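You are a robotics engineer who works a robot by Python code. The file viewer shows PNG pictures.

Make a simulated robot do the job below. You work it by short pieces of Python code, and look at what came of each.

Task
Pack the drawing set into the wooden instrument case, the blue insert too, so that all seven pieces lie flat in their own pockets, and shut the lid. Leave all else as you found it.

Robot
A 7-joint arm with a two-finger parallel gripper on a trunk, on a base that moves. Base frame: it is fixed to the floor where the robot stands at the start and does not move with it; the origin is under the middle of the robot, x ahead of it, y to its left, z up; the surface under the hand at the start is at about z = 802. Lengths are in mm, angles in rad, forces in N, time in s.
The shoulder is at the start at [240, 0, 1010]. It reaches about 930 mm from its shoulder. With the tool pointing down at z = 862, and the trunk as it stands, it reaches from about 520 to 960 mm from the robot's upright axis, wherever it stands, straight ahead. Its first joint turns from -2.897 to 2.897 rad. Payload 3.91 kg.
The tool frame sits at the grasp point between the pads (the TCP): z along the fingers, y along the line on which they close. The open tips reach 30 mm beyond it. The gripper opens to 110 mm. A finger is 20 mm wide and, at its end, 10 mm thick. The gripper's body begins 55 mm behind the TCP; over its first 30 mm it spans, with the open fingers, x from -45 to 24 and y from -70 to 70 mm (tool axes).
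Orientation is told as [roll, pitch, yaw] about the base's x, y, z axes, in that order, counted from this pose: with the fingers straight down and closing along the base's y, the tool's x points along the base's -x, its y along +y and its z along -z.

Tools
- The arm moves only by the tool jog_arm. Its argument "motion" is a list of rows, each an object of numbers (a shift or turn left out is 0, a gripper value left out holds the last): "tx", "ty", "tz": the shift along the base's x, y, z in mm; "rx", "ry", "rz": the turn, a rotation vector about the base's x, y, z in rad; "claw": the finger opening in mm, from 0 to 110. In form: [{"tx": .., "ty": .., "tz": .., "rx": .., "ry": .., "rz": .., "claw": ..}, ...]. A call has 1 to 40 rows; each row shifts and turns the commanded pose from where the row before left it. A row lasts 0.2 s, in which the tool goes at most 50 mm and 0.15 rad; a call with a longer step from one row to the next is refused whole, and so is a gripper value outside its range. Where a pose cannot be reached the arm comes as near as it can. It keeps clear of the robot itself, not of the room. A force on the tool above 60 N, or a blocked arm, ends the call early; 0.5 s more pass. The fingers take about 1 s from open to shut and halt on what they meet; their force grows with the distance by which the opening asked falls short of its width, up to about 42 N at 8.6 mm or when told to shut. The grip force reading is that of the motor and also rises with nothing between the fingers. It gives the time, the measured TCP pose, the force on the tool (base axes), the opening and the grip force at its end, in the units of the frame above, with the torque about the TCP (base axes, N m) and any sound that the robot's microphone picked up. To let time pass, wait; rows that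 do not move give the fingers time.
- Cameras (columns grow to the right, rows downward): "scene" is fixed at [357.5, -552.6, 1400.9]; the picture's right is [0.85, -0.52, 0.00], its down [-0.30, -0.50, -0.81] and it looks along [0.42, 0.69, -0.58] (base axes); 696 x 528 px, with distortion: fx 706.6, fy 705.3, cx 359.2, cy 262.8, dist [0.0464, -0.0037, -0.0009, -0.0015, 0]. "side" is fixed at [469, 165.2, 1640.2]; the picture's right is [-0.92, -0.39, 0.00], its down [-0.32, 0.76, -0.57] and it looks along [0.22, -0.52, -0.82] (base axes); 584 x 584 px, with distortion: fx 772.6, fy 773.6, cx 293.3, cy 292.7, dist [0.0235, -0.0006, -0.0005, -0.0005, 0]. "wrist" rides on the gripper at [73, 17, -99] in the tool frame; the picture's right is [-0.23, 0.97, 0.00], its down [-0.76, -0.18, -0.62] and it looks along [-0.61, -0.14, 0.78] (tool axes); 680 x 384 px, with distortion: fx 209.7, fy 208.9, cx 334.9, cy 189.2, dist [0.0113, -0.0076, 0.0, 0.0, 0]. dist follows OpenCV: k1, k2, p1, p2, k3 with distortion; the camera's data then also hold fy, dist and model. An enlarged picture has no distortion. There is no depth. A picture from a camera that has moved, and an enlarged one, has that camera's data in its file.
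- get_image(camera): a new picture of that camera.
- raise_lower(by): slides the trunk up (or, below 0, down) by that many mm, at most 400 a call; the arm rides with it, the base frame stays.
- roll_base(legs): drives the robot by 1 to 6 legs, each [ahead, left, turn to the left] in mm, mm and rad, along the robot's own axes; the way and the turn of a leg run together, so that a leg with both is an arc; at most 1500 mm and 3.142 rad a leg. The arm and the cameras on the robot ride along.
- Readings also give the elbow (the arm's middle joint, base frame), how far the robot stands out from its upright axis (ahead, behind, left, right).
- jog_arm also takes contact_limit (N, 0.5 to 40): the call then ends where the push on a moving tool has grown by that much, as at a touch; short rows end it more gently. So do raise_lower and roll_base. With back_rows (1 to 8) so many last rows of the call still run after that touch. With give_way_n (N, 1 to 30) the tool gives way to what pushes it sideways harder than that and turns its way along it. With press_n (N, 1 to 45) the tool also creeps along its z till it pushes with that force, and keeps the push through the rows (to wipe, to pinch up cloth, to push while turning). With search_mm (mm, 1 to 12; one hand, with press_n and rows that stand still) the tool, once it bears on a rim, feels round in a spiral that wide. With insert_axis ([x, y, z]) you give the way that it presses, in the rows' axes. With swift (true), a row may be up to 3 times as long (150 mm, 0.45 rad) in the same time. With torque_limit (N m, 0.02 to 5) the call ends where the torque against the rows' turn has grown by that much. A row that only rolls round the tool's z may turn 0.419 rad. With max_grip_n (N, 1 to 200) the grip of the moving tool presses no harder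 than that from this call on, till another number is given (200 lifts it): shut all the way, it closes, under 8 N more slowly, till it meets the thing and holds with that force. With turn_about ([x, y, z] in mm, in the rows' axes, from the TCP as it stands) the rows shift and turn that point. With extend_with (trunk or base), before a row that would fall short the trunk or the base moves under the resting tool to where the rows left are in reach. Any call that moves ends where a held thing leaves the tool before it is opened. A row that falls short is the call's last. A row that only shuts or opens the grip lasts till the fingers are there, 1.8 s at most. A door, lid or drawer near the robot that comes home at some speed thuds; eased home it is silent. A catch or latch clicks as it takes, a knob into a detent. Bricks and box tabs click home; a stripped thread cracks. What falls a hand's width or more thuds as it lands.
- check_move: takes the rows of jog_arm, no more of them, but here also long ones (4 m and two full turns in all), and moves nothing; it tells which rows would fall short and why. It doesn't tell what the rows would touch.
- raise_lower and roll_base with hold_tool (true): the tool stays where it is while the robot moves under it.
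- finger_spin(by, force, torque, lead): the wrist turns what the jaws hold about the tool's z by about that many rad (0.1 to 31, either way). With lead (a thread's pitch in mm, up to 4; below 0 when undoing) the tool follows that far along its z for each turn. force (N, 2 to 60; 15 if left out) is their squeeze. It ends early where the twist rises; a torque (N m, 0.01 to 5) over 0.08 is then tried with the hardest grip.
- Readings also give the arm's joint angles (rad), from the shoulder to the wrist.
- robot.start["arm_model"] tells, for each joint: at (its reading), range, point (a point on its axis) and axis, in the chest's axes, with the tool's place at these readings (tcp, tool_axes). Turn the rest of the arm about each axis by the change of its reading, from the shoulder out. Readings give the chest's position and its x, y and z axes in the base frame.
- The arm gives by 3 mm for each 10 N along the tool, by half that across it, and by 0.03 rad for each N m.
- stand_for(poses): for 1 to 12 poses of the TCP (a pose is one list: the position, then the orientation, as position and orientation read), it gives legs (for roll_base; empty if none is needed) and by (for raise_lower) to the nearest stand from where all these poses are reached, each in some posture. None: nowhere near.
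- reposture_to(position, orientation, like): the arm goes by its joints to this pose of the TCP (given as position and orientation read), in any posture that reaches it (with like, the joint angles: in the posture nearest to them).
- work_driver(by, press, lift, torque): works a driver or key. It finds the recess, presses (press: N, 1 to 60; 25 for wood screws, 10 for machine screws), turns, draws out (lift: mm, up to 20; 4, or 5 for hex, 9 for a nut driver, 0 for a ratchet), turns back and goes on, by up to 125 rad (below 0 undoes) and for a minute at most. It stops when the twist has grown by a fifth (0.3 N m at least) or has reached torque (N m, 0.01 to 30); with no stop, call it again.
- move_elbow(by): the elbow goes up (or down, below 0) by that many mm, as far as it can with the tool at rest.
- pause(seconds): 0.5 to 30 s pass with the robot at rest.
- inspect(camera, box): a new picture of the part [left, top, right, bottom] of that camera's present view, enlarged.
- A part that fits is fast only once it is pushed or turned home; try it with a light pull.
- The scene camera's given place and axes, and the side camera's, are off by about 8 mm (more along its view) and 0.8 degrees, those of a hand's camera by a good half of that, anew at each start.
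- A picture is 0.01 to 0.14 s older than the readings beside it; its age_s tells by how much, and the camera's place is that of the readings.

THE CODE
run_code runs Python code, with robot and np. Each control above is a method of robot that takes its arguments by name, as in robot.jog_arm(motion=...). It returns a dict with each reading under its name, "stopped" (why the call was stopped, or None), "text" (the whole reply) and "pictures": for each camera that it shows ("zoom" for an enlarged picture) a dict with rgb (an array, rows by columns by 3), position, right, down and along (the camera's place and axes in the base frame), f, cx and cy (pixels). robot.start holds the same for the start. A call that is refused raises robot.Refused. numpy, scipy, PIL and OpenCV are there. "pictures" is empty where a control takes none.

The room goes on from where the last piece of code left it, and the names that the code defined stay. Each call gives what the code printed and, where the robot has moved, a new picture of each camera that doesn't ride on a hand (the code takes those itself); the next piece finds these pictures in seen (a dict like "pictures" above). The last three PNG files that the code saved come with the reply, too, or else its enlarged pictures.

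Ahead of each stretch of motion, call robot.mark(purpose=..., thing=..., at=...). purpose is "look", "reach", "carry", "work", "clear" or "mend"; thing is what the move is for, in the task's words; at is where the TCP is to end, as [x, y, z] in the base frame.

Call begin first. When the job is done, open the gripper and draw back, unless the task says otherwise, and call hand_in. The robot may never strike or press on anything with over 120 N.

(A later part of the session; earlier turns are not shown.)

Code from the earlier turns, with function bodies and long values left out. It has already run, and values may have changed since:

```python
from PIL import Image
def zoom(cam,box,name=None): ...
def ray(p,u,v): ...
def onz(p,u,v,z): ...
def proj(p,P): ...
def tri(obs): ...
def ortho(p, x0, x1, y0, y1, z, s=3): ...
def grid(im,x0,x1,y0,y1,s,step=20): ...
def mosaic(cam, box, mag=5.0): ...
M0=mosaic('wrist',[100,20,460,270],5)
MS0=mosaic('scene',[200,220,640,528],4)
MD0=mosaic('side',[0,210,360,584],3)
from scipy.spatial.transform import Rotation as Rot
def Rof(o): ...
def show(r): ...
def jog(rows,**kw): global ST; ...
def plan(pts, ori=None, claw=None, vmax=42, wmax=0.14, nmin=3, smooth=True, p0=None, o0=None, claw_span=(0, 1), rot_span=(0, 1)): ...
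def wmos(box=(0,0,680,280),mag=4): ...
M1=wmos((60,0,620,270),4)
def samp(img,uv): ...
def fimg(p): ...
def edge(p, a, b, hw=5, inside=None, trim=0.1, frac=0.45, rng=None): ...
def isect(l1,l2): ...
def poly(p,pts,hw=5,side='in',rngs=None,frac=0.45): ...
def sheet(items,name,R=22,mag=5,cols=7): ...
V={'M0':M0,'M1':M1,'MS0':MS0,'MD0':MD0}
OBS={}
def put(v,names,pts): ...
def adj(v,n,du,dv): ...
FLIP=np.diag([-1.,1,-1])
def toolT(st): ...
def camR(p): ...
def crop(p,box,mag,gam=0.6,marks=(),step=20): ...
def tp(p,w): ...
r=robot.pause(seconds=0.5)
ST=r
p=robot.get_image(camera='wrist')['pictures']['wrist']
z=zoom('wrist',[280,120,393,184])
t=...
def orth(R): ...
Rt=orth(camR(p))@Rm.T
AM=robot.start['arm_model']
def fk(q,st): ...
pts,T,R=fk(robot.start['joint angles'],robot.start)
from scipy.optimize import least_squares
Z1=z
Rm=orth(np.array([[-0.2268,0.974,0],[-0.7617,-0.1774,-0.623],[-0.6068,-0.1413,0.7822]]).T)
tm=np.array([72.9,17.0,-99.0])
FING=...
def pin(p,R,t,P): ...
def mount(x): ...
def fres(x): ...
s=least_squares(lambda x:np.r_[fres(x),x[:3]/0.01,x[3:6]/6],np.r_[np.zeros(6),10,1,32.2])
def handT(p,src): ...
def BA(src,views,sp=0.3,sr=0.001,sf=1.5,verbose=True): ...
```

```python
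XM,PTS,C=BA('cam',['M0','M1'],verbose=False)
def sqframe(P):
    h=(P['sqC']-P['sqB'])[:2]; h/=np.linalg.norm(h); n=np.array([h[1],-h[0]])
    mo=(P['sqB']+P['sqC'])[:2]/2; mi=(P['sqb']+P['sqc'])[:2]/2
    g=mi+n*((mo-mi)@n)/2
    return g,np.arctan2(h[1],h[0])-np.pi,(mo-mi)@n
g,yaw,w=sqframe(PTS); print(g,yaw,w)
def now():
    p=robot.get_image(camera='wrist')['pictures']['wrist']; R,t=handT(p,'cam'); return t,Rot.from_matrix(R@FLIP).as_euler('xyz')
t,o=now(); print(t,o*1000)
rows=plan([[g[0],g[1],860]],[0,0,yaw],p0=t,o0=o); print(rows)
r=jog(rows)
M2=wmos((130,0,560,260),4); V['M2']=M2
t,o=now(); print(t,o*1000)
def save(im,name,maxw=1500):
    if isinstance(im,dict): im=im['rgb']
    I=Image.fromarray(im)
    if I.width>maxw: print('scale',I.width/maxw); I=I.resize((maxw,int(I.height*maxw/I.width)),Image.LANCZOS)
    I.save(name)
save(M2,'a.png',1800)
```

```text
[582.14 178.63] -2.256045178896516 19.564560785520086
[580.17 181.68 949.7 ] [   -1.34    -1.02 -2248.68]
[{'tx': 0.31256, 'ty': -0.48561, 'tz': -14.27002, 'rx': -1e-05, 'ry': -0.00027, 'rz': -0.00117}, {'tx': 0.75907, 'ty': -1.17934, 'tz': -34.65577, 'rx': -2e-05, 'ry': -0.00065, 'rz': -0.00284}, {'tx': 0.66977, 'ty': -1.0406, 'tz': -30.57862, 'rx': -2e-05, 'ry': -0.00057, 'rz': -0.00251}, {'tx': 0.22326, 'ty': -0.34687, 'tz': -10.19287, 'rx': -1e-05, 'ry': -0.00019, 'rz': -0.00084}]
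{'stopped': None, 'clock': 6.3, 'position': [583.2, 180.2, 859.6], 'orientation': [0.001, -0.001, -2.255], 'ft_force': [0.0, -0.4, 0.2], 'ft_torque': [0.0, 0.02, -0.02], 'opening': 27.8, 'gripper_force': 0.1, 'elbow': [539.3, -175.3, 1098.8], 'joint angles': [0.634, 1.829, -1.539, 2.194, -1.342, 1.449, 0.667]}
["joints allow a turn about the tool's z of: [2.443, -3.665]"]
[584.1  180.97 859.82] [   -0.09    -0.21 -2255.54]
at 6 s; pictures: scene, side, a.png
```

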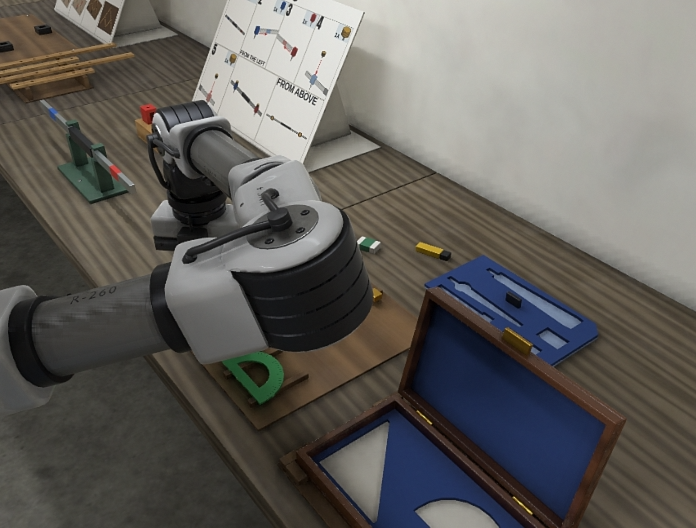

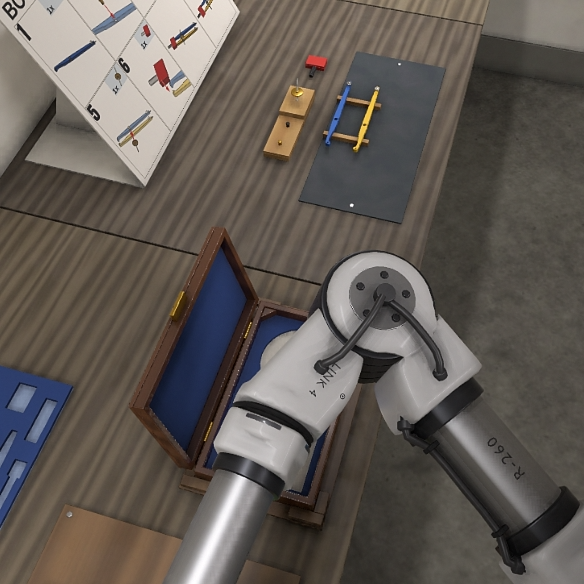

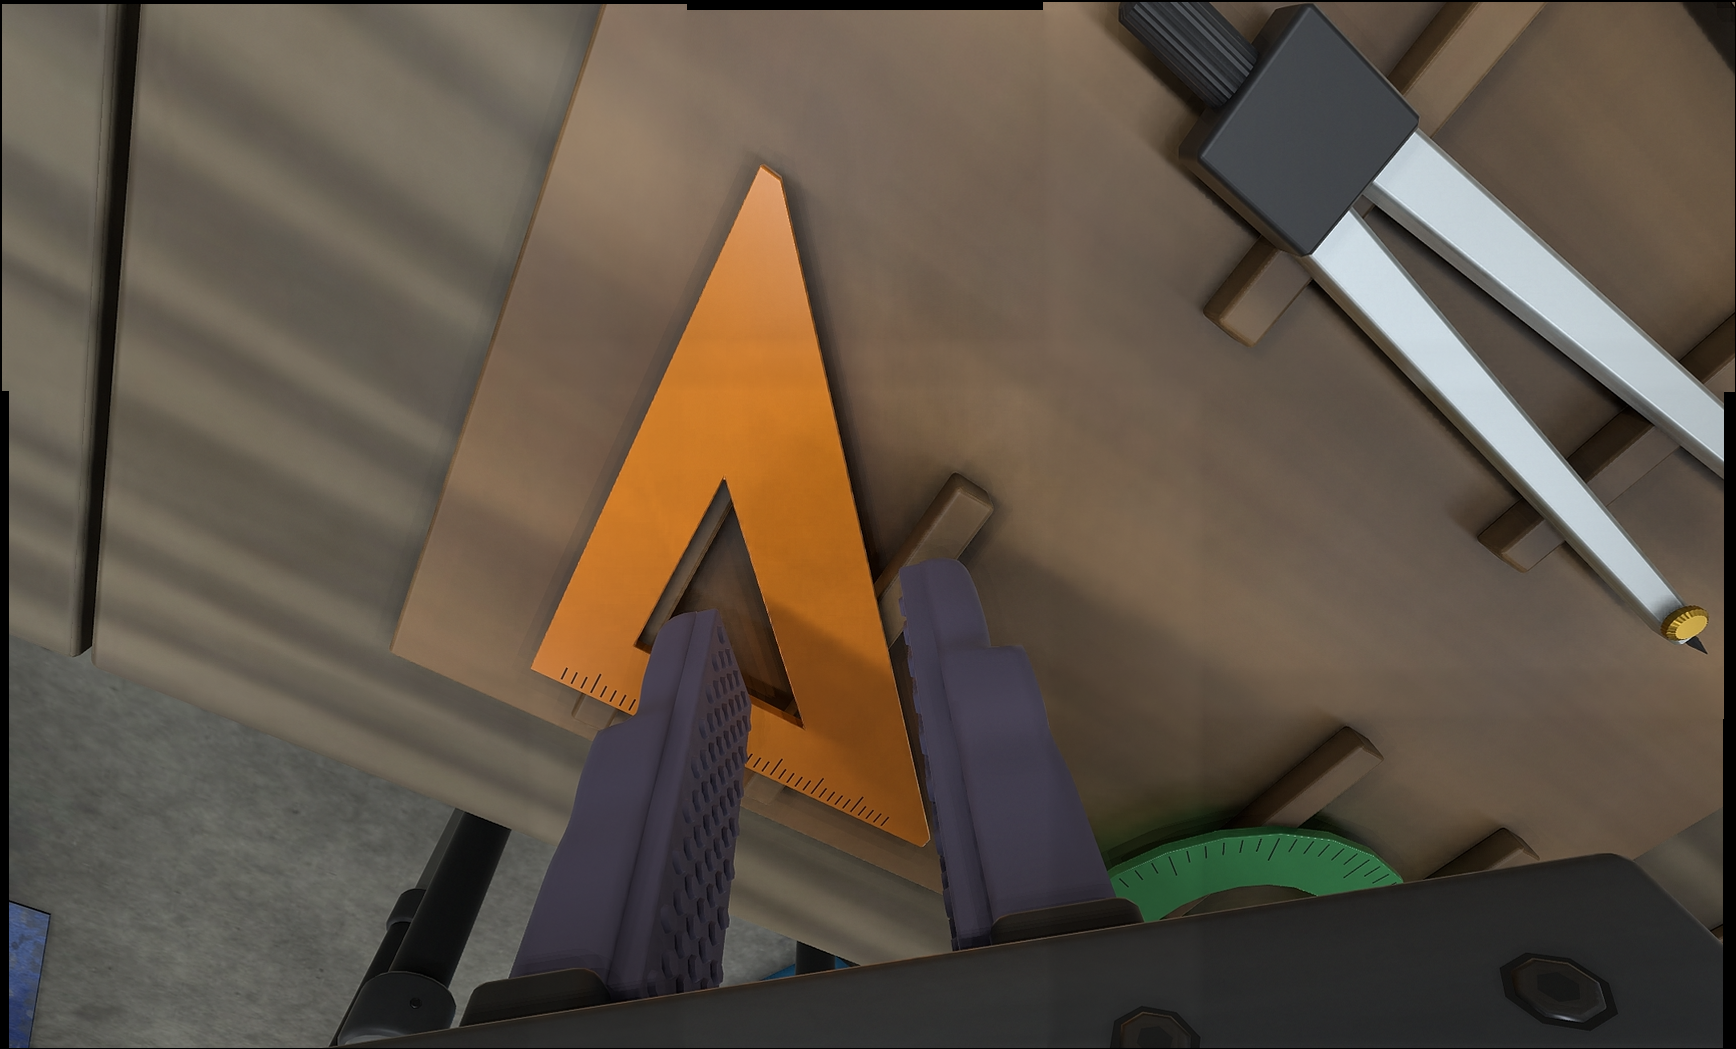

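```python
a_=edge(M2,(531,668),(930,850),inside=(740,500),rng=(0.56,0.95)); a2=edge(M2,(531,668),(930,850),inside=(740,500),rng=(0.03,0.25))
ab=np.array([a2[0]+(a2[1]-a2[0])*0.14,a_[0]+(a_[1]-a_[0])*0.76])
bc=edge(M2,(935,853),(773,148),inside=(740,500)); ca=edge(M2,(771,148),(531,668),inside=(740,500))
put('M2','sqA sqB sqC',[isect(ca,ab),isect(ab,bc),isect(bc,ca)])
l1=edge(M2,(634,645),(803,727),inside=(700,750),rng=(0.72,0.95),hw=4); l2=edge(M2,(803,727),(724,477),inside=(850,600),hw=4); l3=edge(M2,(724,477),(634,645),inside=(600,500),hw=4)
put('M2','sqb sqc sqa matNL scr1',[isect(l1,l2),isect(l2,l3),(634,645),(391,651),(1688,625)])
put('M1','lead',[(1741,493)]);put('M2','lead',[(1707,653)]);put('M0','lead',[(1098.5,691)])
sheet([(v+' '+n,V[v],q) for (v,n),q in OBS.items() if v=='M2' or n=='lead'],'a.png',R=18,mag=5,cols=6)
for src in ('cam','read'):
    x,PTS,C=BA(src,['M0','M1','M2'])
    print({n:q.round(1).tolist() for n,q in PTS.items()})
    Rc,tc=mount(x); R=C['M2'][0]@Rc.T; t=C['M2'][1]-R@tc
    print('in tool',{n:(R.T@(q-t)).round(1).tolist() for n,q in PTS.items() if n.startswith('sq')})
```

```text
cam cost 17.2 rot [-0.22 -0.05  0.41] t [ 0.74 -1.56  9.19] cam in tool [ 68.34  16.7  -90.84] fing [ 9.6   0.71 32.15] fres 0.6
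   M0 rms 0.37 max 0.8 mrad [ 0.21 -0.53  0.1 ] mm [0.18 0.05 0.17]
   M1 rms 0.31 max 0.8 mrad [0.9  0.18 1.05] mm [ 0.05  0.48 -0.08]
   M2 rms 0.37 max 1.1 mrad [-0.39 -0.23 -1.39] mm [-0.24 -0.6  -0.09]
{'lead': [675.2, 40.3, 814.9], 'matNL': [516.3, 239.0, 802.3], 'matNR': [544.4, -37.3, 803.4], 'prR': [559.5, -12.9, 814.4], 'pra': [563.5, 61.2, 813.9], 'prb': [568.6, 9.2, 813.6], 'scr1': [674.1, 56.7, 820.3], 'scr2': [696.0, 59.1, 820.7], 'sqA': [538.0, 215.3, 813.8], 'sqB': [547.7, 121.0, 814.2], 'sqC': [632.1, 224.8, 814.5], 'sqa': [554.2, 202.0, 813.5], 'sqb': [557.9, 164.9, 813.6], 'sqc': [591.4, 205.8, 814.0]}
in tool {'sqA': [-2.0, -57.6, 45.9], 'sqB': [-68.8, 9.6, 45.6], 'sqC': [65.0, 9.2, 45.2], 'sqa': [-2.1, -36.6, 46.2], 'sqb': [-28.4, -10.3, 46.1], 'sqc': [24.5, -10.3, 45.7]}
read cost 22.0 rot [-0.06 -0.08  0.37] t [ 0.84 -1.16  9.07] cam in tool [ 68.09  16.75 -91.18] fing [ 9.6   0.75 32.1 ] fres 0.56
   M0 rms 0.39 max 0.9 mrad [ 0.27 -0.55  0.42] mm [0.07 0.13 0.31]
   M1 rms 0.36 max 0.9 mrad [1.34 0.24 1.01] mm [ 0.4   0.24 -0.64]
   M2 rms 0.37 max 1.1 mrad [-0.61 -0.31 -1.72] mm [-0.53 -0.43  0.17]
{'lead': [674.2, 39.6, 815.0], 'matNL': [515.4, 238.4, 802.6], 'matNR': [543.4, -38.2, 803.2], 'prR': [558.5, -13.6, 814.4], 'pra': [562.5, 60.6, 814.1], 'prb': [567.5, 8.6, 813.7], 'scr1': [673.1, 56.0, 820.5], 'scr2': [695.0, 58.4, 821.0], 'sqA': [537.1, 214.7, 814.1], 'sqB': [546.7, 120.5, 814.3], 'sqC': [631.0, 224.2, 814.8], 'sqa': [553.2, 201.4, 813.9], 'sqb': [556.9, 164.3, 813.9], 'sqc': [590.3, 205.3, 814.3]}
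in tool {'sqA': [-1.8, -57.5, 45.5], 'sqB': [-68.6, 9.7, 45.5], 'sqC': [65.1, 9.2, 45.0], 'sqa': [-1.8, -36.6, 45.8], 'sqb': [-28.2, -10.3, 45.9], 'sqc': [24.6, -10.3, 45.4]}
at 6 s; pictures: a.png
```

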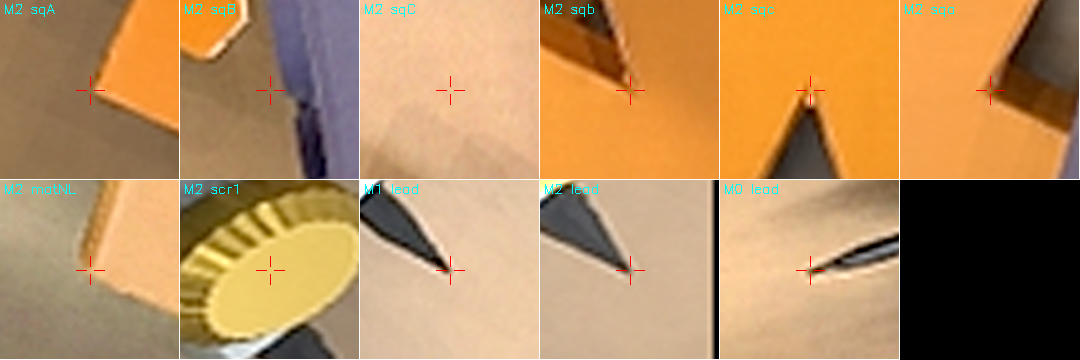

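```python
XM,PTS,C=BA('cam',['M0','M1','M2'],verbose=False)
RC,TC=mount(XM)
def fix(p):
    # picture with the calibrated camera pose
    R,t=handT(p,'cam'); Q=R@RC; q=dict(p); q.update(position=t+R@TC,right=Q[:,0],down=Q[:,1],along=Q[:,2],R=R,t=t); return q
LOG=[]
def rel(steps,**kw):
    rows=[]
    for s in steps:
        if isinstance(s,dict): rows.append(s); continue
        row=dict(tx=float(s[0]),ty=float(s[1]),tz=float(s[2]))
        if len(s)>3 and s[3] is not None: row['claw']=float(s[3])
        rows.append(row)
    return go(rows,**kw)
def go(rows,**kw):
    t0,o0=now(); p0=np.array(ST['position']); d=np.array([[r.get(k,0) for k in ('tx','ty','tz','rx','ry','rz')] for r in rows]).sum(0)
    r=jog(rows,**kw); t1,o1=now()
    print('cmd',d[:3],d[3:]*1000,'| read d',np.array(r['position'])-p0,'| cam d',t1-t0,(o1-o0)*1000,'| cam',t1,o1*1000)
    LOG.append((d,p0,np.array(r['position']),t0,o0,t1,o1)); return r
r=rel([(-0.6,-0.5,-4,24.5),(-0.6,-0.5,-4.5),(-0.35,-0.2,-4),(0,0,-2.5),(0,0,-1.5),(0,0,-0.8),(0,0,-0.5)],contact_limit=4)
M3=wmos((230,40,440,230),5)
save(M3,'a.png')
```

```text
{'stopped': None, 'clock': 8.0, 'position': [578.5, 177.3, 843.3], 'orientation': [0.003, -0.001, -2.255], 'ft_force': [-0.5, -0.6, 1.1], 'ft_torque': [0.01, -0.01, 0.03], 'opening': 25.1, 'gripper_force': 0.1, 'elbow': [540.1, -182.1, 1093.8], 'joint angles': [0.637, 1.81, -1.578, 2.217, -1.382, 1.422, 0.679]}
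["joints allow a turn about the tool's z of: [2.443, -3.665]"]
cmd [ -1.55  -1.2  -17.8 ] [0. 0. 0.] | read d [ -4.7  -2.9 -16.3] | cam d [ -3.45  -4.8  -18.81] [ 0.43 -1.33 -2.12] | cam [580.66 176.17 841.01] [    0.34    -1.54 -2257.66]
at 8 s; pictures: scene, side, a.png
```

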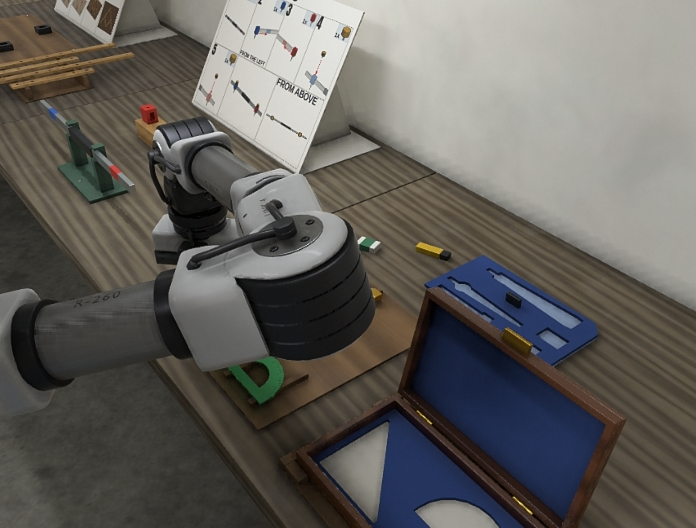

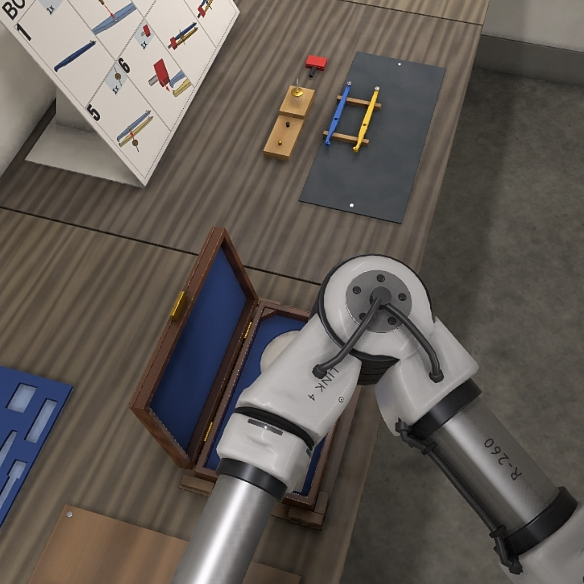

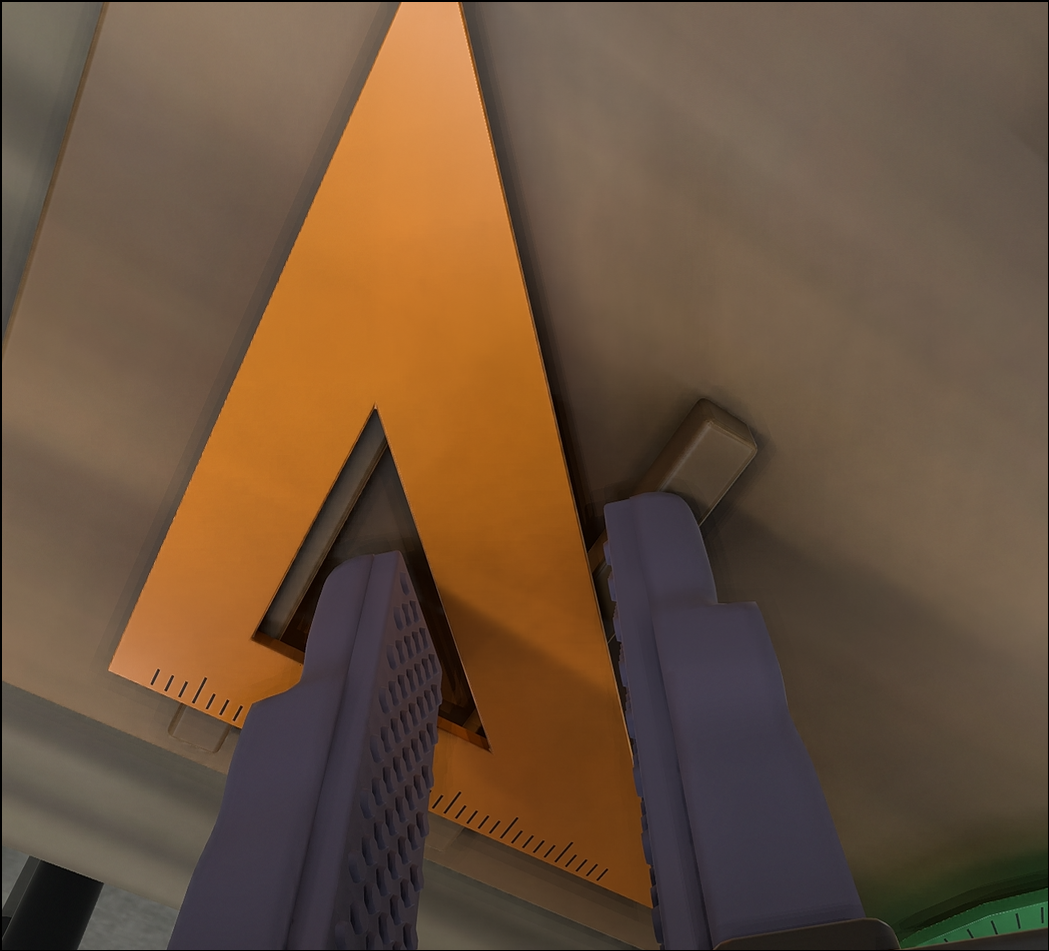

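```python
V['M3']=M3
ca=edge(M3,(401,2),(108,669),inside=(400,300)); bc=edge(M3,(462,2),(620,700),inside=(400,300))
a1=edge(M3,(108,669),(648,906),inside=(400,300),rng=(0.03,0.22)); a2=edge(M3,(108,669),(648,906),inside=(400,300),rng=(0.62,0.95))
ab=np.array([a1[0]+(a1[1]-a1[0])*0.12,a2[0]+(a2[1]-a2[0])*0.78])
l1=edge(M3,(250,638),(491,752),inside=(300,760),rng=(0.8,0.96),hw=4);l1b=edge(M3,(250,638),(491,752),inside=(300,760),rng=(0.04,0.2),hw=4)
l1=np.array([l1b[0]+(l1b[1]-l1b[0])*0.12,l1[0]+(l1[1]-l1[0])*0.88])
l2=edge(M3,(491,752),(375,403),inside=(520,500),hw=4); l3=edge(M3,(375,403),(250,638),inside=(250,450),hw=4)
put('M3','sqA sqB sqC sqa sqb sqc',[isect(ca,ab),isect(ab,bc),isect(bc,ca),isect(l3,l1),isect(l1,l2),isect(l2,l3)])
for src in ('cam','read'):
    x,P_,C=BA(src,['M0','M1','M2','M3'],sp=0.8,sr=0.0015)
    Rc,tc=mount(x)
    for v in C:
        R=C[v][0]@Rc.T; t=C[v][1]-R@tc; print(v,t,Rot.from_matrix(R@FLIP).as_euler('xyz')*1000)
    print('in tool',{n:(R.T@(q-t)).round(1).tolist() for n,q in P_.items() if n.startswith('sq')})
    print({n:q.round(1).tolist() for n,q in P_.items() if n.startswith('sq')})
save(crop(M3,(230,590,530,790),4,gam=0.5),'a.png')
```

```text
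cam cost 17.2 rot [-0.17 -0.05  0.4 ] t [ 0.74 -1.4   8.89] cam in tool [ 68.41  16.71 -91.17] fing [ 9.62  0.79 32.06] fres 0.54
   M0 rms 0.31 max 0.8 mrad [-0.15 -0.24 -0.34] mm [ 0.34 -0.18  0.32]
   M1 rms 0.29 max 0.7 mrad [0.51 0.56 0.77] mm [-0.06  0.25 -0.32]
   M2 rms 0.55 max 1.5 mrad [-0.18 -0.38 -2.13] mm [-0.33 -0.86 -0.49]
   M3 rms 0.32 max 0.5 mrad [-0.2  -0.24  1.34] mm [0.05 0.77 0.49]
M0 [ 545.85  104.44 1093.51] [ 0.87 -0.29 -0.02]
M1 [580.13 181.93 949.37] [   -2.16    -0.85 -2247.73]
M2 [583.78 180.11 859.33] [    0.32    -0.11 -2257.67]
M3 [580.7  176.94 841.49] [    0.64    -1.55 -2256.32]
in tool {'sqA': [2.5, -57.4, 28.1], 'sqB': [-64.5, 9.9, 28.0], 'sqC': [69.5, 9.6, 27.4], 'sqa': [2.5, -36.4, 28.1], 'sqb': [-24.0, -10.0, 28.2], 'sqc': [29.1, -10.0, 28.0]}
{'sqA': [537.9, 215.2, 813.4], 'sqB': [547.5, 120.7, 813.6], 'sqC': [632.2, 224.6, 814.0], 'sqa': [554.1, 201.9, 813.3], 'sqb': [557.8, 164.6, 813.4], 'sqc': [591.4, 205.7, 813.4]}
read cost 18.8 rot [-0.09 -0.09  0.37] t [ 0.84 -1.22  8.91] cam in tool [ 68.23  16.78 -91.28] fing [ 9.61  0.79 32.06] fres 0.55
   M0 rms 0.32 max 0.9 mrad [ 0.28 -0.29  0.55] mm [0.08 0.56 0.41]
   M1 rms 0.33 max 0.8 mrad [1.24 1.1  1.18] mm [ 0.14  0.37 -0.43]
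   M2 rms 0.54 max 1.3 mrad [-0.39 -0.57 -1.86] mm [-0.98 -0.34  0.69]
   M3 rms 0.31 max 0.5 mrad [-0.36 -0.3  -0.02] mm [ 0.66 -0.59 -0.67]
M0 [ 545.48  104.86 1093.71] [ 0.28 -0.29 -0.45]
M1 [578.24 181.87 949.77] [    1.36    -1.72 -2246.82]
M2 [582.22 179.86 860.29] [    1.68    -0.94 -2256.86]
M3 [579.16 176.71 842.63] [    3.46    -1.09 -2255.02]
in tool {'sqA': [2.9, -56.9, 27.3], 'sqB': [-63.9, 9.9, 27.5], 'sqC': [69.5, 9.7, 26.8], 'sqa': [2.9, -36.1, 27.4], 'sqb': [-23.5, -9.8, 27.6], 'sqc': [29.3, -9.8, 27.4]}
{'sqA': [536.9, 214.9, 815.1], 'sqB': [546.5, 120.9, 815.2], 'sqC': [630.7, 224.4, 815.8], 'sqa': [553.1, 201.7, 815.1], 'sqb': [556.7, 164.6, 815.1], 'sqc': [590.1, 205.5, 815.2]}
at 8 s; pictures: a.png
```

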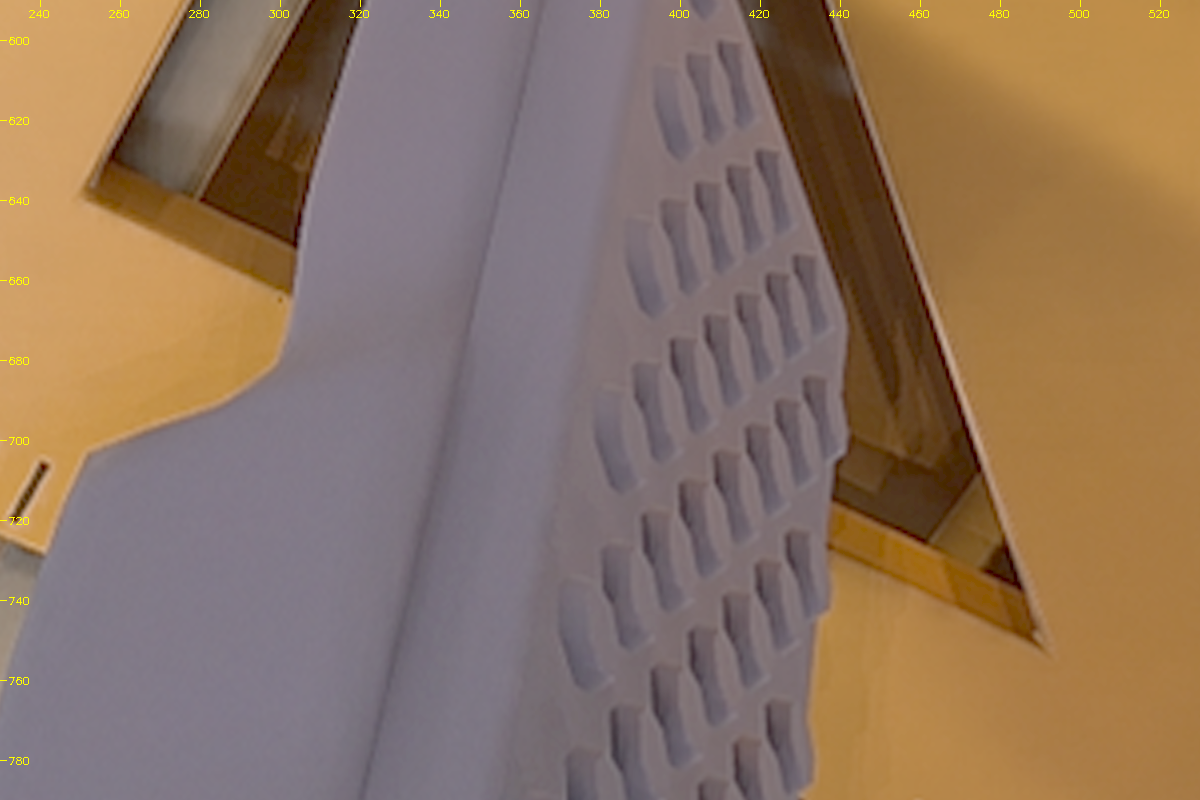

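```python
XM,PTS,C=BA('cam',['M0','M1','M2','M3'],sp=0.8,sr=0.0015,verbose=False); RC,TC=mount(XM)
CMD=np.array([578.49,176.4,842.5])
r=rel([(0,0,-0.5),(0,0,0,0),(0,0,0),(0,0,0)],max_grip_n=15); CMD+=[0,0,-0.5]
M4=wmos((230,10,440,230),5)
save(M4,'a.png')
```

```text
{'stopped': None, 'clock': 9.7, 'position': [578.5, 177.3, 843.3], 'orientation': [0.003, -0.001, -2.255], 'ft_force': [0.2, 0.5, 0.4], 'ft_torque': [0.04, 0.01, -0.05], 'opening': 18.9, 'gripper_force': 12.7, 'elbow': [540.1, -182.1, 1093.8], 'joint angles': [0.637, 1.81, -1.58, 2.217, -1.382, 1.422, 0.679]}
['mean force: [0.3, 0.05, -0.4]', "joints allow a turn about the tool's z of: [2.443, -3.665]"]
cmd [ 0.   0.  -0.5] [0. 0. 0.] | read d [0. 0. 0.] | cam d [ 0.    0.02 -0.01] [-0.05  0.15 -0.06] | cam [580.66 176.19 841.  ] [    0.28    -1.39 -2257.71]
at 10 s; pictures: scene, side, a.png
```

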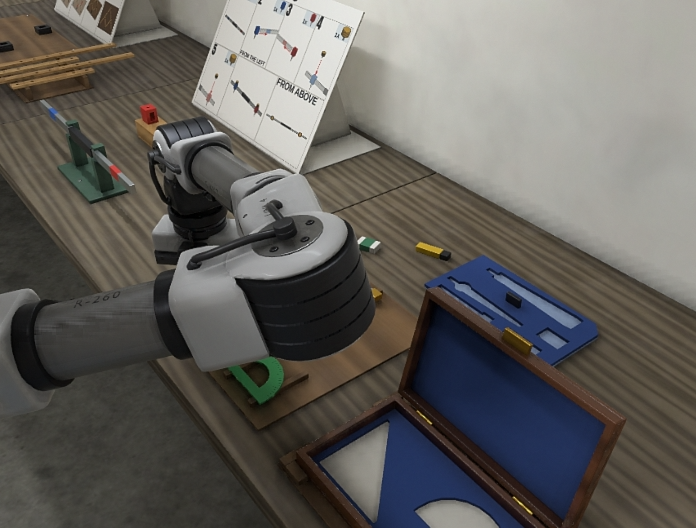

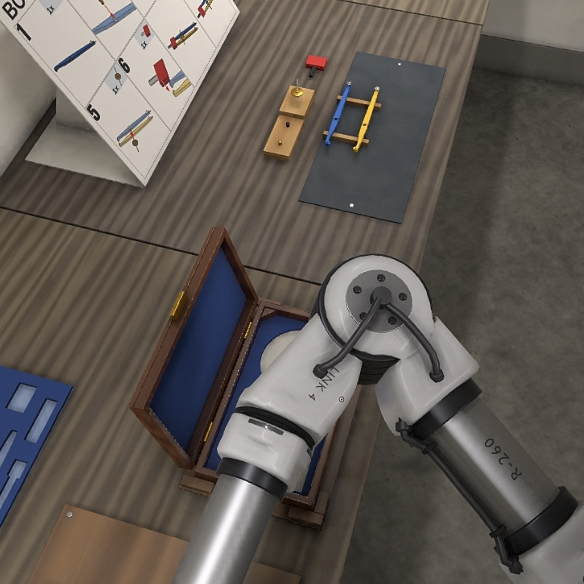

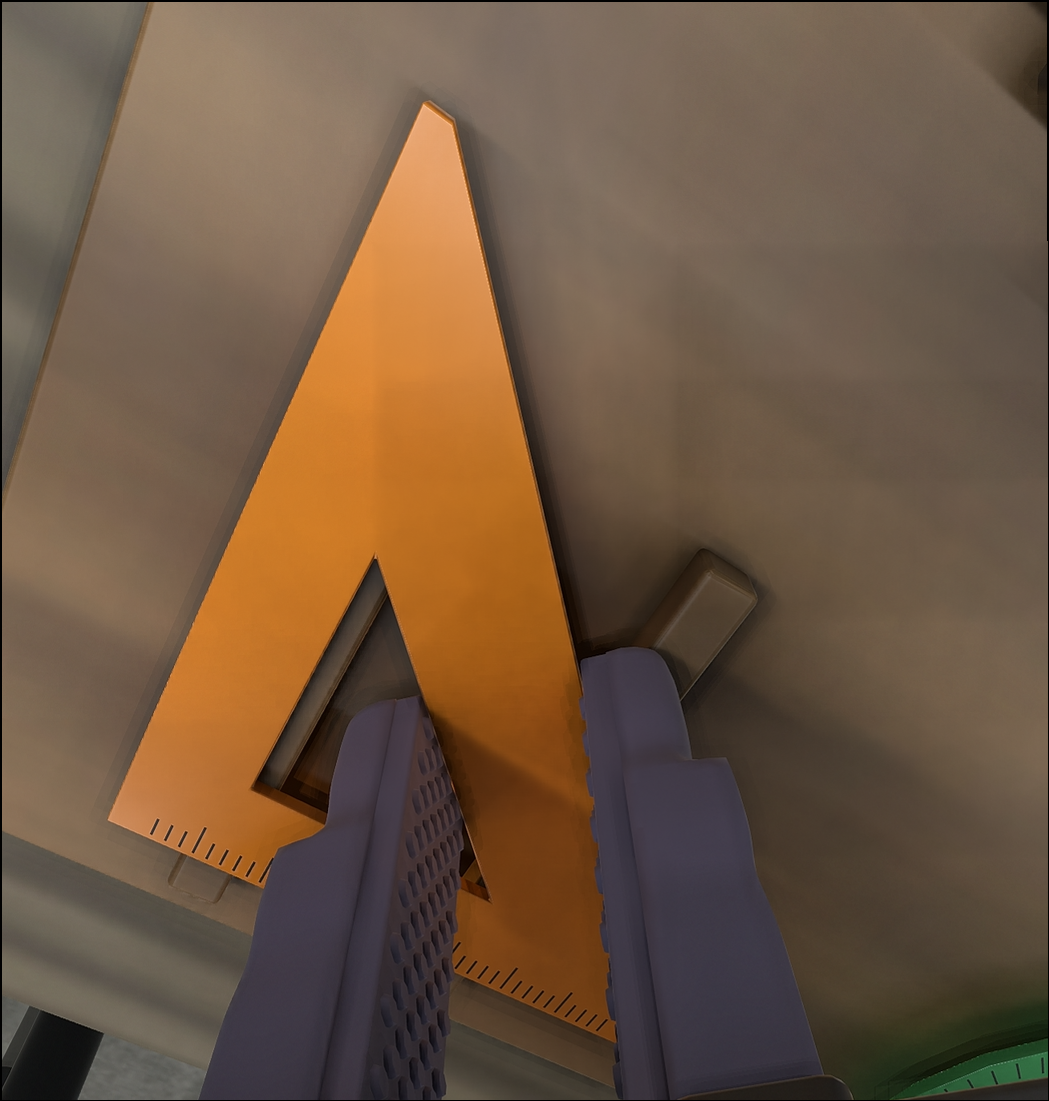

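```python
put('MS0','matNR prR pra prb cNL cFL tA pL iNL e1 e2 e3 e4 dv1 dv2',[(237,831),(240,727),(152,569),(237,664),(424,921),(777,717),(475,960),(849,1149),(893,254),(1333,455),(1418,512),(1466,482),(1380,426),(981,230),(1285,416)])
put('M0','cNL cNR tA pL pR iNL iNR e1 e2 e3 e4 dv1 dv2 pinF',[(594,527),(137,706),(605,547),(458,719),(275,783),(1277,975),(896,1070),(1007,1096),(952,1109),(971,1133),(1025,1119),(1277,1025),(1046,1089),(1089,920)])
put('M1','cFL',[(2015,712)])
save(MD0,'b.png')
sheet([(v+' '+n,V[v],q) for (v,n),q in OBS.items() if v=='MS0' or n in 'cNL cFL cNR tA pL pR iNL iNR e1 e2 e3 e4 dv1 dv2 pinF'.split()],'a.png',R=18,mag=5,cols=8)
```

```text
at 10 s; pictures: b.png, a.png
```

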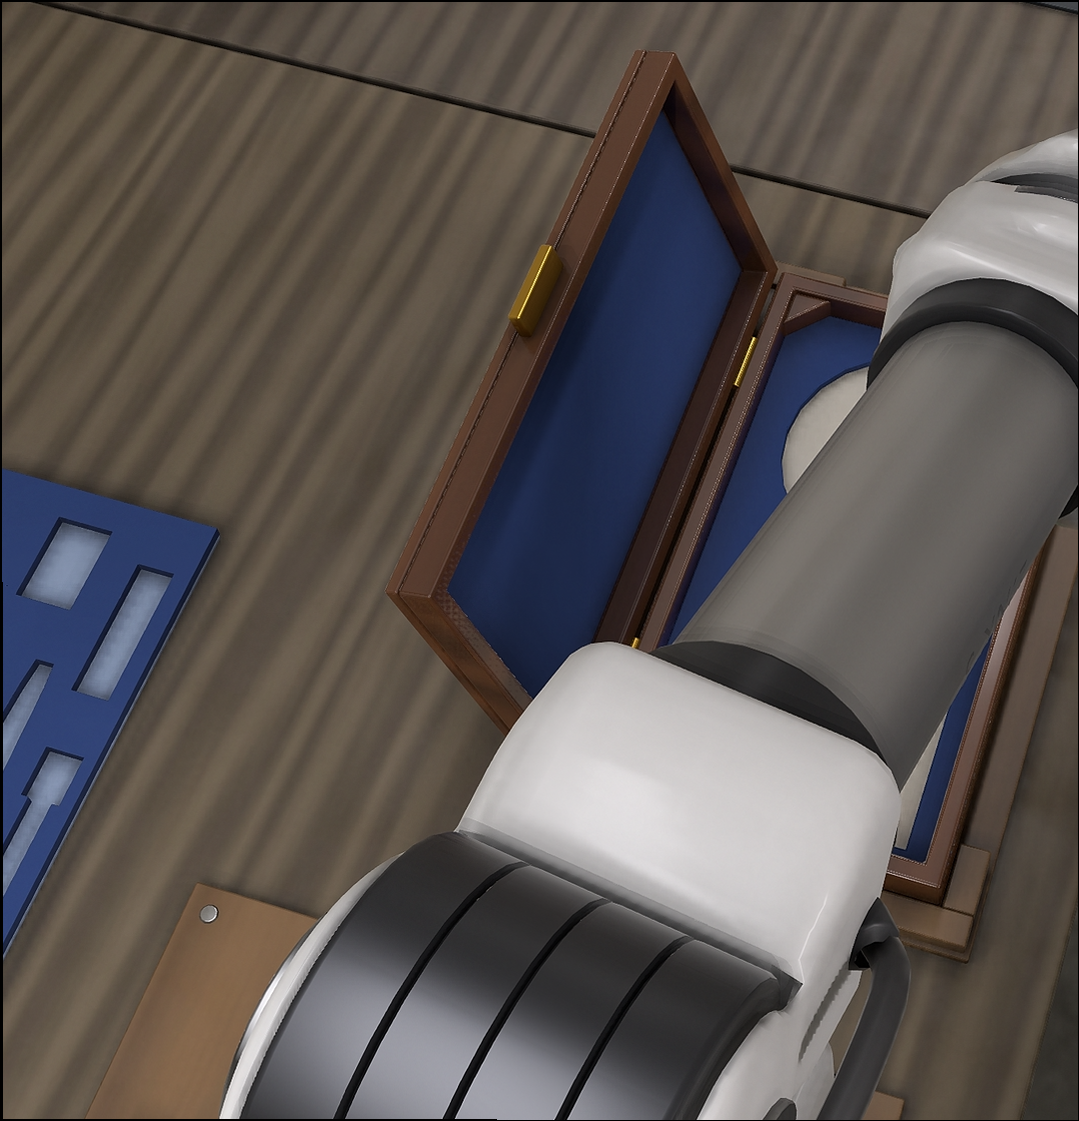

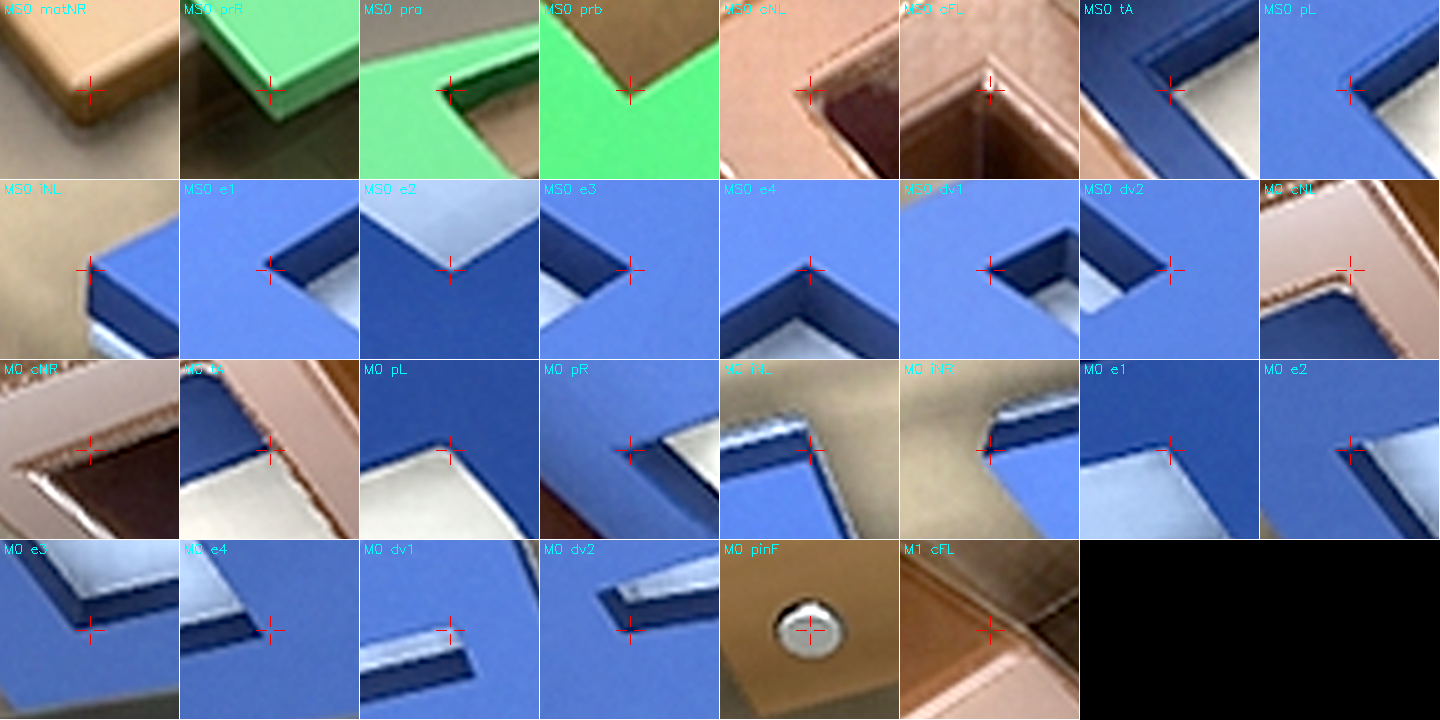

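```python
for a in [('MS0','matNR',-1.2,0),('MS0','prR',1,.4),('MS0','pra',-1.8,0),('MS0','prb',0,1),('MS0','cNL',-1,0),('MS0','cFL',0,-3),('MS0','tA',-6,-5),('MS0','pL',.6,0),('MS0','iNL',0,-.6),('MS0','e1',-1,-1),('MS0','e2',0,-.4),('MS0','e4',-.6,-1),('MS0','dv2',-.4,-.4),
 ('M0','cNL',-1.2,2),('M0','cNR',-14,3.6),('M0','pL',-1,-1),('M0','pR',-1.6,0),('M0','iNL',.2,1.2),('M0','iNR',-1,.6),('M0','e1',-.4,-.4),('M0','e2',-2.6,.2),('M0','e3',-1.6,0),('M0','e4',-1.6,1.4),('M0','dv1',0,-.6),('M0','dv2',-1,.4),('M0','pinF',0,.8)]: adj(*a)
del OBS[('M0','tA')]; del OBS[('M1','cFL')]
put('MD0','e1 e2 e3 e4 iNR pinF dv2 cNL',[(70,609),(112,531),(58,517),(16,595),(219,529),(209,913),(36,660),(924,863)])
put('MS0','lidL lidR lidLo lidRo latL latR',[(905,277),(1648,806),(938,264),(1690,787),(1211,434),(1312,504)])
put('MD0','lidL lidR lidLo lidRo latL latR',[(432,597),(675,53),(386,592),(636,49),(523,323),(557,250)])
put('M0','lidL lidLo',[(758,1108),(792,1127)])
x,P_,C=BA('cam',['M0','M1','M2','M3','MS0','MD0'],sp=0.8,sr=0.0015)
print({n:q.round(1).tolist() for n,q in P_.items()})
def withcam(p,c):
    q=dict(p); q.update(position=c[1],right=c[0][:,0],down=c[0][:,1],along=c[0][:,2]); return q
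CS,CD=C['MS0'],C['MD0']
M0c=withcam(M0,C['M0']); MSc=withcam(MS0,CS); MDc=withcam(MD0,CD)
zb=P_['pL'][2]
print('tri pocket',[onz(MSc,*q,zb) for q in [(469,955),(747,792),(755,798),(690,1199),(705,1192)]])
print(onz(M0c,*OBS[('M0','pR')],zb),onz(M0c,*OBS[('M0','cNR')],P_['cNL'][2]),onz(MSc,*OBS[('MS0','cFL')],P_['cNL'][2]))
print('hinge',[onz(MSc,*q,P_['cNL'][2]+1) for q in [(863,759),(922,810),(1243,1097),(1317,1163)]])
```

```text
cam cost 52.9 rot [-0.09 -0.09  0.37] t [ 0.86 -1.23  8.99] cam in tool [ 68.19  16.79 -91.2 ] fing [ 9.61  0.77 32.08] fres 0.56
   M0 rms 0.42 max 1.1 mrad [-0.25 -0.25 -0.55] mm [ 0.53 -0.02  0.41]
   M1 rms 0.31 max 0.7 mrad [0.47 0.49 1.04] mm [-0.15  0.12 -0.33]
   M2 rms 0.56 max 1.5 mrad [-0.14 -0.32 -1.98] mm [-0.35 -0.86 -0.53]
   M3 rms 0.32 max 0.5 mrad [-0.18 -0.23  1.38] mm [0.02 0.8  0.43]
   MS0 rms 0.74 max 3.7 mrad [ 6.66 -5.68 -5.59] mm [-1.49 -2.08  5.54]
   MD0 rms 0.78 max 2.6 mrad [ 4.98  0.03 -5.24] mm [-0.91 -3.89 -3.49]
{'cNL': [566.0, -111.8, 824.6], 'dv1': [892.6, 73.1, 807.1], 'dv2': [914.7, -62.1, 806.9], 'e1': [914.4, -85.0, 807.3], 'e2': [917.8, -120.3, 807.7], 'e3': [941.7, -117.6, 807.0], 'e4': [937.6, -82.5, 807.4], 'iNL': [858.2, 79.5, 806.1], 'iNR': [879.1, -137.3, 807.5], 'latL': [746.8, -188.4, 965.7], 'latR': [749.9, -220.0, 965.7], 'lead': [675.2, 39.8, 814.1], 'lidL': [729.2, -89.0, 955.8], 'lidLo': [744.4, -85.4, 952.5], 'lidR': [752.5, -321.4, 957.1], 'lidRo': [768.3, -320.2, 952.8], 'matNL': [516.0, 238.9, 801.7], 'matNR': [544.3, -38.7, 801.8], 'pL': [626.7, -219.7, 811.6], 'pinF': [801.2, -2.7, 804.4], 'prR': [559.1, -13.9, 813.1], 'pra': [563.3, 60.6, 813.1], 'prb': [568.4, 9.0, 813.4], 'scr1': [674.1, 56.2, 819.6], 'scr2': [696.1, 58.5, 819.8], 'sqA': [537.8, 215.2, 813.3], 'sqB': [547.4, 120.7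, 813.4], 'sqC': [632.1, 224.7, 813.7], 'sqa': [554.0, 201.9, 813.2], 'sqb': [557.7, 164.6, 813.2], 'sqc': [591.3, 205.7, 813.2]}
tri pocket [array([ 575.64, -118.34,  811.62]), array([ 669.62, -109.46,  811.62]), array([ 670.29, -112.49,  811.62]), array([ 585.54, -210.94,  811.62]), array([ 589.69, -211.22,  811.62])]
[ 636.4  -317.08  811.62] [ 587.51 -332.61  824.57] [686.19 -99.29 824.57]
hinge [array([ 696.38, -126.72,  825.57]), array([ 699.21, -150.31,  825.57]), array([ 710.97, -266.16,  825.57]), array([ 713.39, -289.65,  825.57])]
at 10 s; pictures: none, as the robot has not moved
```

```python
XM=x; PTS=P_; RC,TC=mount(XM)
CO=np.array([0,0,-2.256])
def plan(pts,ori=None,claw=None,vmax=40,wmax=0.14,nmin=3,ramp=3.5,claw_span=(0,1),rot_span=(0,1),rad=40):
    p0=CMD.copy(); R0=Rof(CO)
    P=np.array([p0]+[np.array(q,float) for q in pts])
    if len(P)>2:
        Q=[P[0]]
        for i in range(1,len(P)-1):
            a,b,c=P[i-1],P[i],P[i+1]; la,lc=np.linalg.norm(a-b),np.linalg.norm(c-b)
            A=b+(a-b)/la*min(la*(0.5 if i>1 else 0.6),rad); C_=b+(c-b)/lc*min(lc*0.5,rad)
            Q+=[(1-t)**2*A+2*t*(1-t)*b+t*t*C_ for t in np.linspace(0,1,9)]
        P=np.array(Q+[P[-1]])
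    L=np.r_[0,np.cumsum(np.linalg.norm(np.diff(P,axis=0),axis=1))]+np.arange(len(P))*1e-9
    rv=np.zeros(3) if ori is None else (Rof(ori)*R0.inv()).as_rotvec()
    def ease(n):
        k=np.arange(n); u=np.clip(np.minimum(k+0.8,n-k-0.4)/(ramp+1),0,1); w=u*u*(3-2*u); return np.r_[0,np.cumsum(w)/w.sum()]
    for n in range(nmin,41):
        s=ease(n); sr=np.clip((s-rot_span[0])/(rot_span[1]-rot_span[0]),0,1)
        if np.diff(s).max()*L[-1]<=vmax and np.diff(sr).max()*np.linalg.norm(rv)<=wmax: break
    X=np.stack([np.interp(s*L[-1],L,P[:,i]) for i in range(3)],1); c0=ST['opening']; rows=[]
    for i in range(n):
        d=X[i+1]-X[i]; w=rv*(sr[i+1]-sr[i])
        row=dict(tx=d[0],ty=d[1],tz=d[2],rx=w[0],ry=w[1],rz=w[2])
        if claw is not None and s[i+1]>claw_span[0]: row['claw']=float(claw)
        rows.append({k:round(float(v),5) for k,v in row.items()})
    return rows
def go(rows,**kw):
    global CMD,CO,ST
    r=robot.jog_arm(motion=rows,**kw); ST=r
    R=Rof(CO)
    for w in rows:
        CMD=CMD+[w.get(k,0) for k in ('tx','ty','tz')]; R=Rot.from_rotvec([w.get(k,0) for k in ('rx','ry','rz')])*R
    CO=R.as_euler('xyz'); show(r); t1,o1=now()
    print('rows',len(rows),'CMD',CMD,CO*1000,'| read-CMD',np.array(r['position'])-CMD,(np.array(r['orientation'])-CO)*1000,'| cam-CMD',t1-CMD,(o1-CO)*1000)
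    return r
tg=CMD+[38.9,-334.4,0]
rows=plan([CMD+[0,0,50],[tg[0],tg[1],892],[tg[0],tg[1],880]],[0,0,-2.260],vmax=36)
print(robot.check_move(motion=rows)['text'])
robot.mark(purpose='carry',thing='set square',at=[float(tg[0]),float(tg[1]),842])
r=go(rows)
M5=wmos((150,0,560,250),4); V['M5']=M5
save(M5,'a.png',1800)
```

```text
every row is in reach
{'stopped': None, 'clock': 13.1, 'position': [616.8, -157.0, 878.9], 'orientation': [0.001, -0.001, -2.255], 'ft_force': [-0.1, 0.3, 0.1], 'ft_torque': [0.03, 0.01, 0.03], 'opening': 18.9, 'gripper_force': 12.1, 'elbow': [313.3, -352.3, 1064.1], 'joint angles': [1.464, 1.71, -1.438, 2.114, -1.384, 1.611, -0.223]}
["joints allow a turn about the tool's z of: [2.967, -2.793]"]
rows 15 CMD [ 617.39 -158.    880.  ] [    0.       0.   -2260.03] | read-CMD [-0.59  1.   -1.1 ] [ 1.   -1.    5.03] | cam-CMD [ 2.48  0.9  -0.97] [ 0.96 -0.61  2.47]
at 13 s; pictures: scene, side, a.png
```

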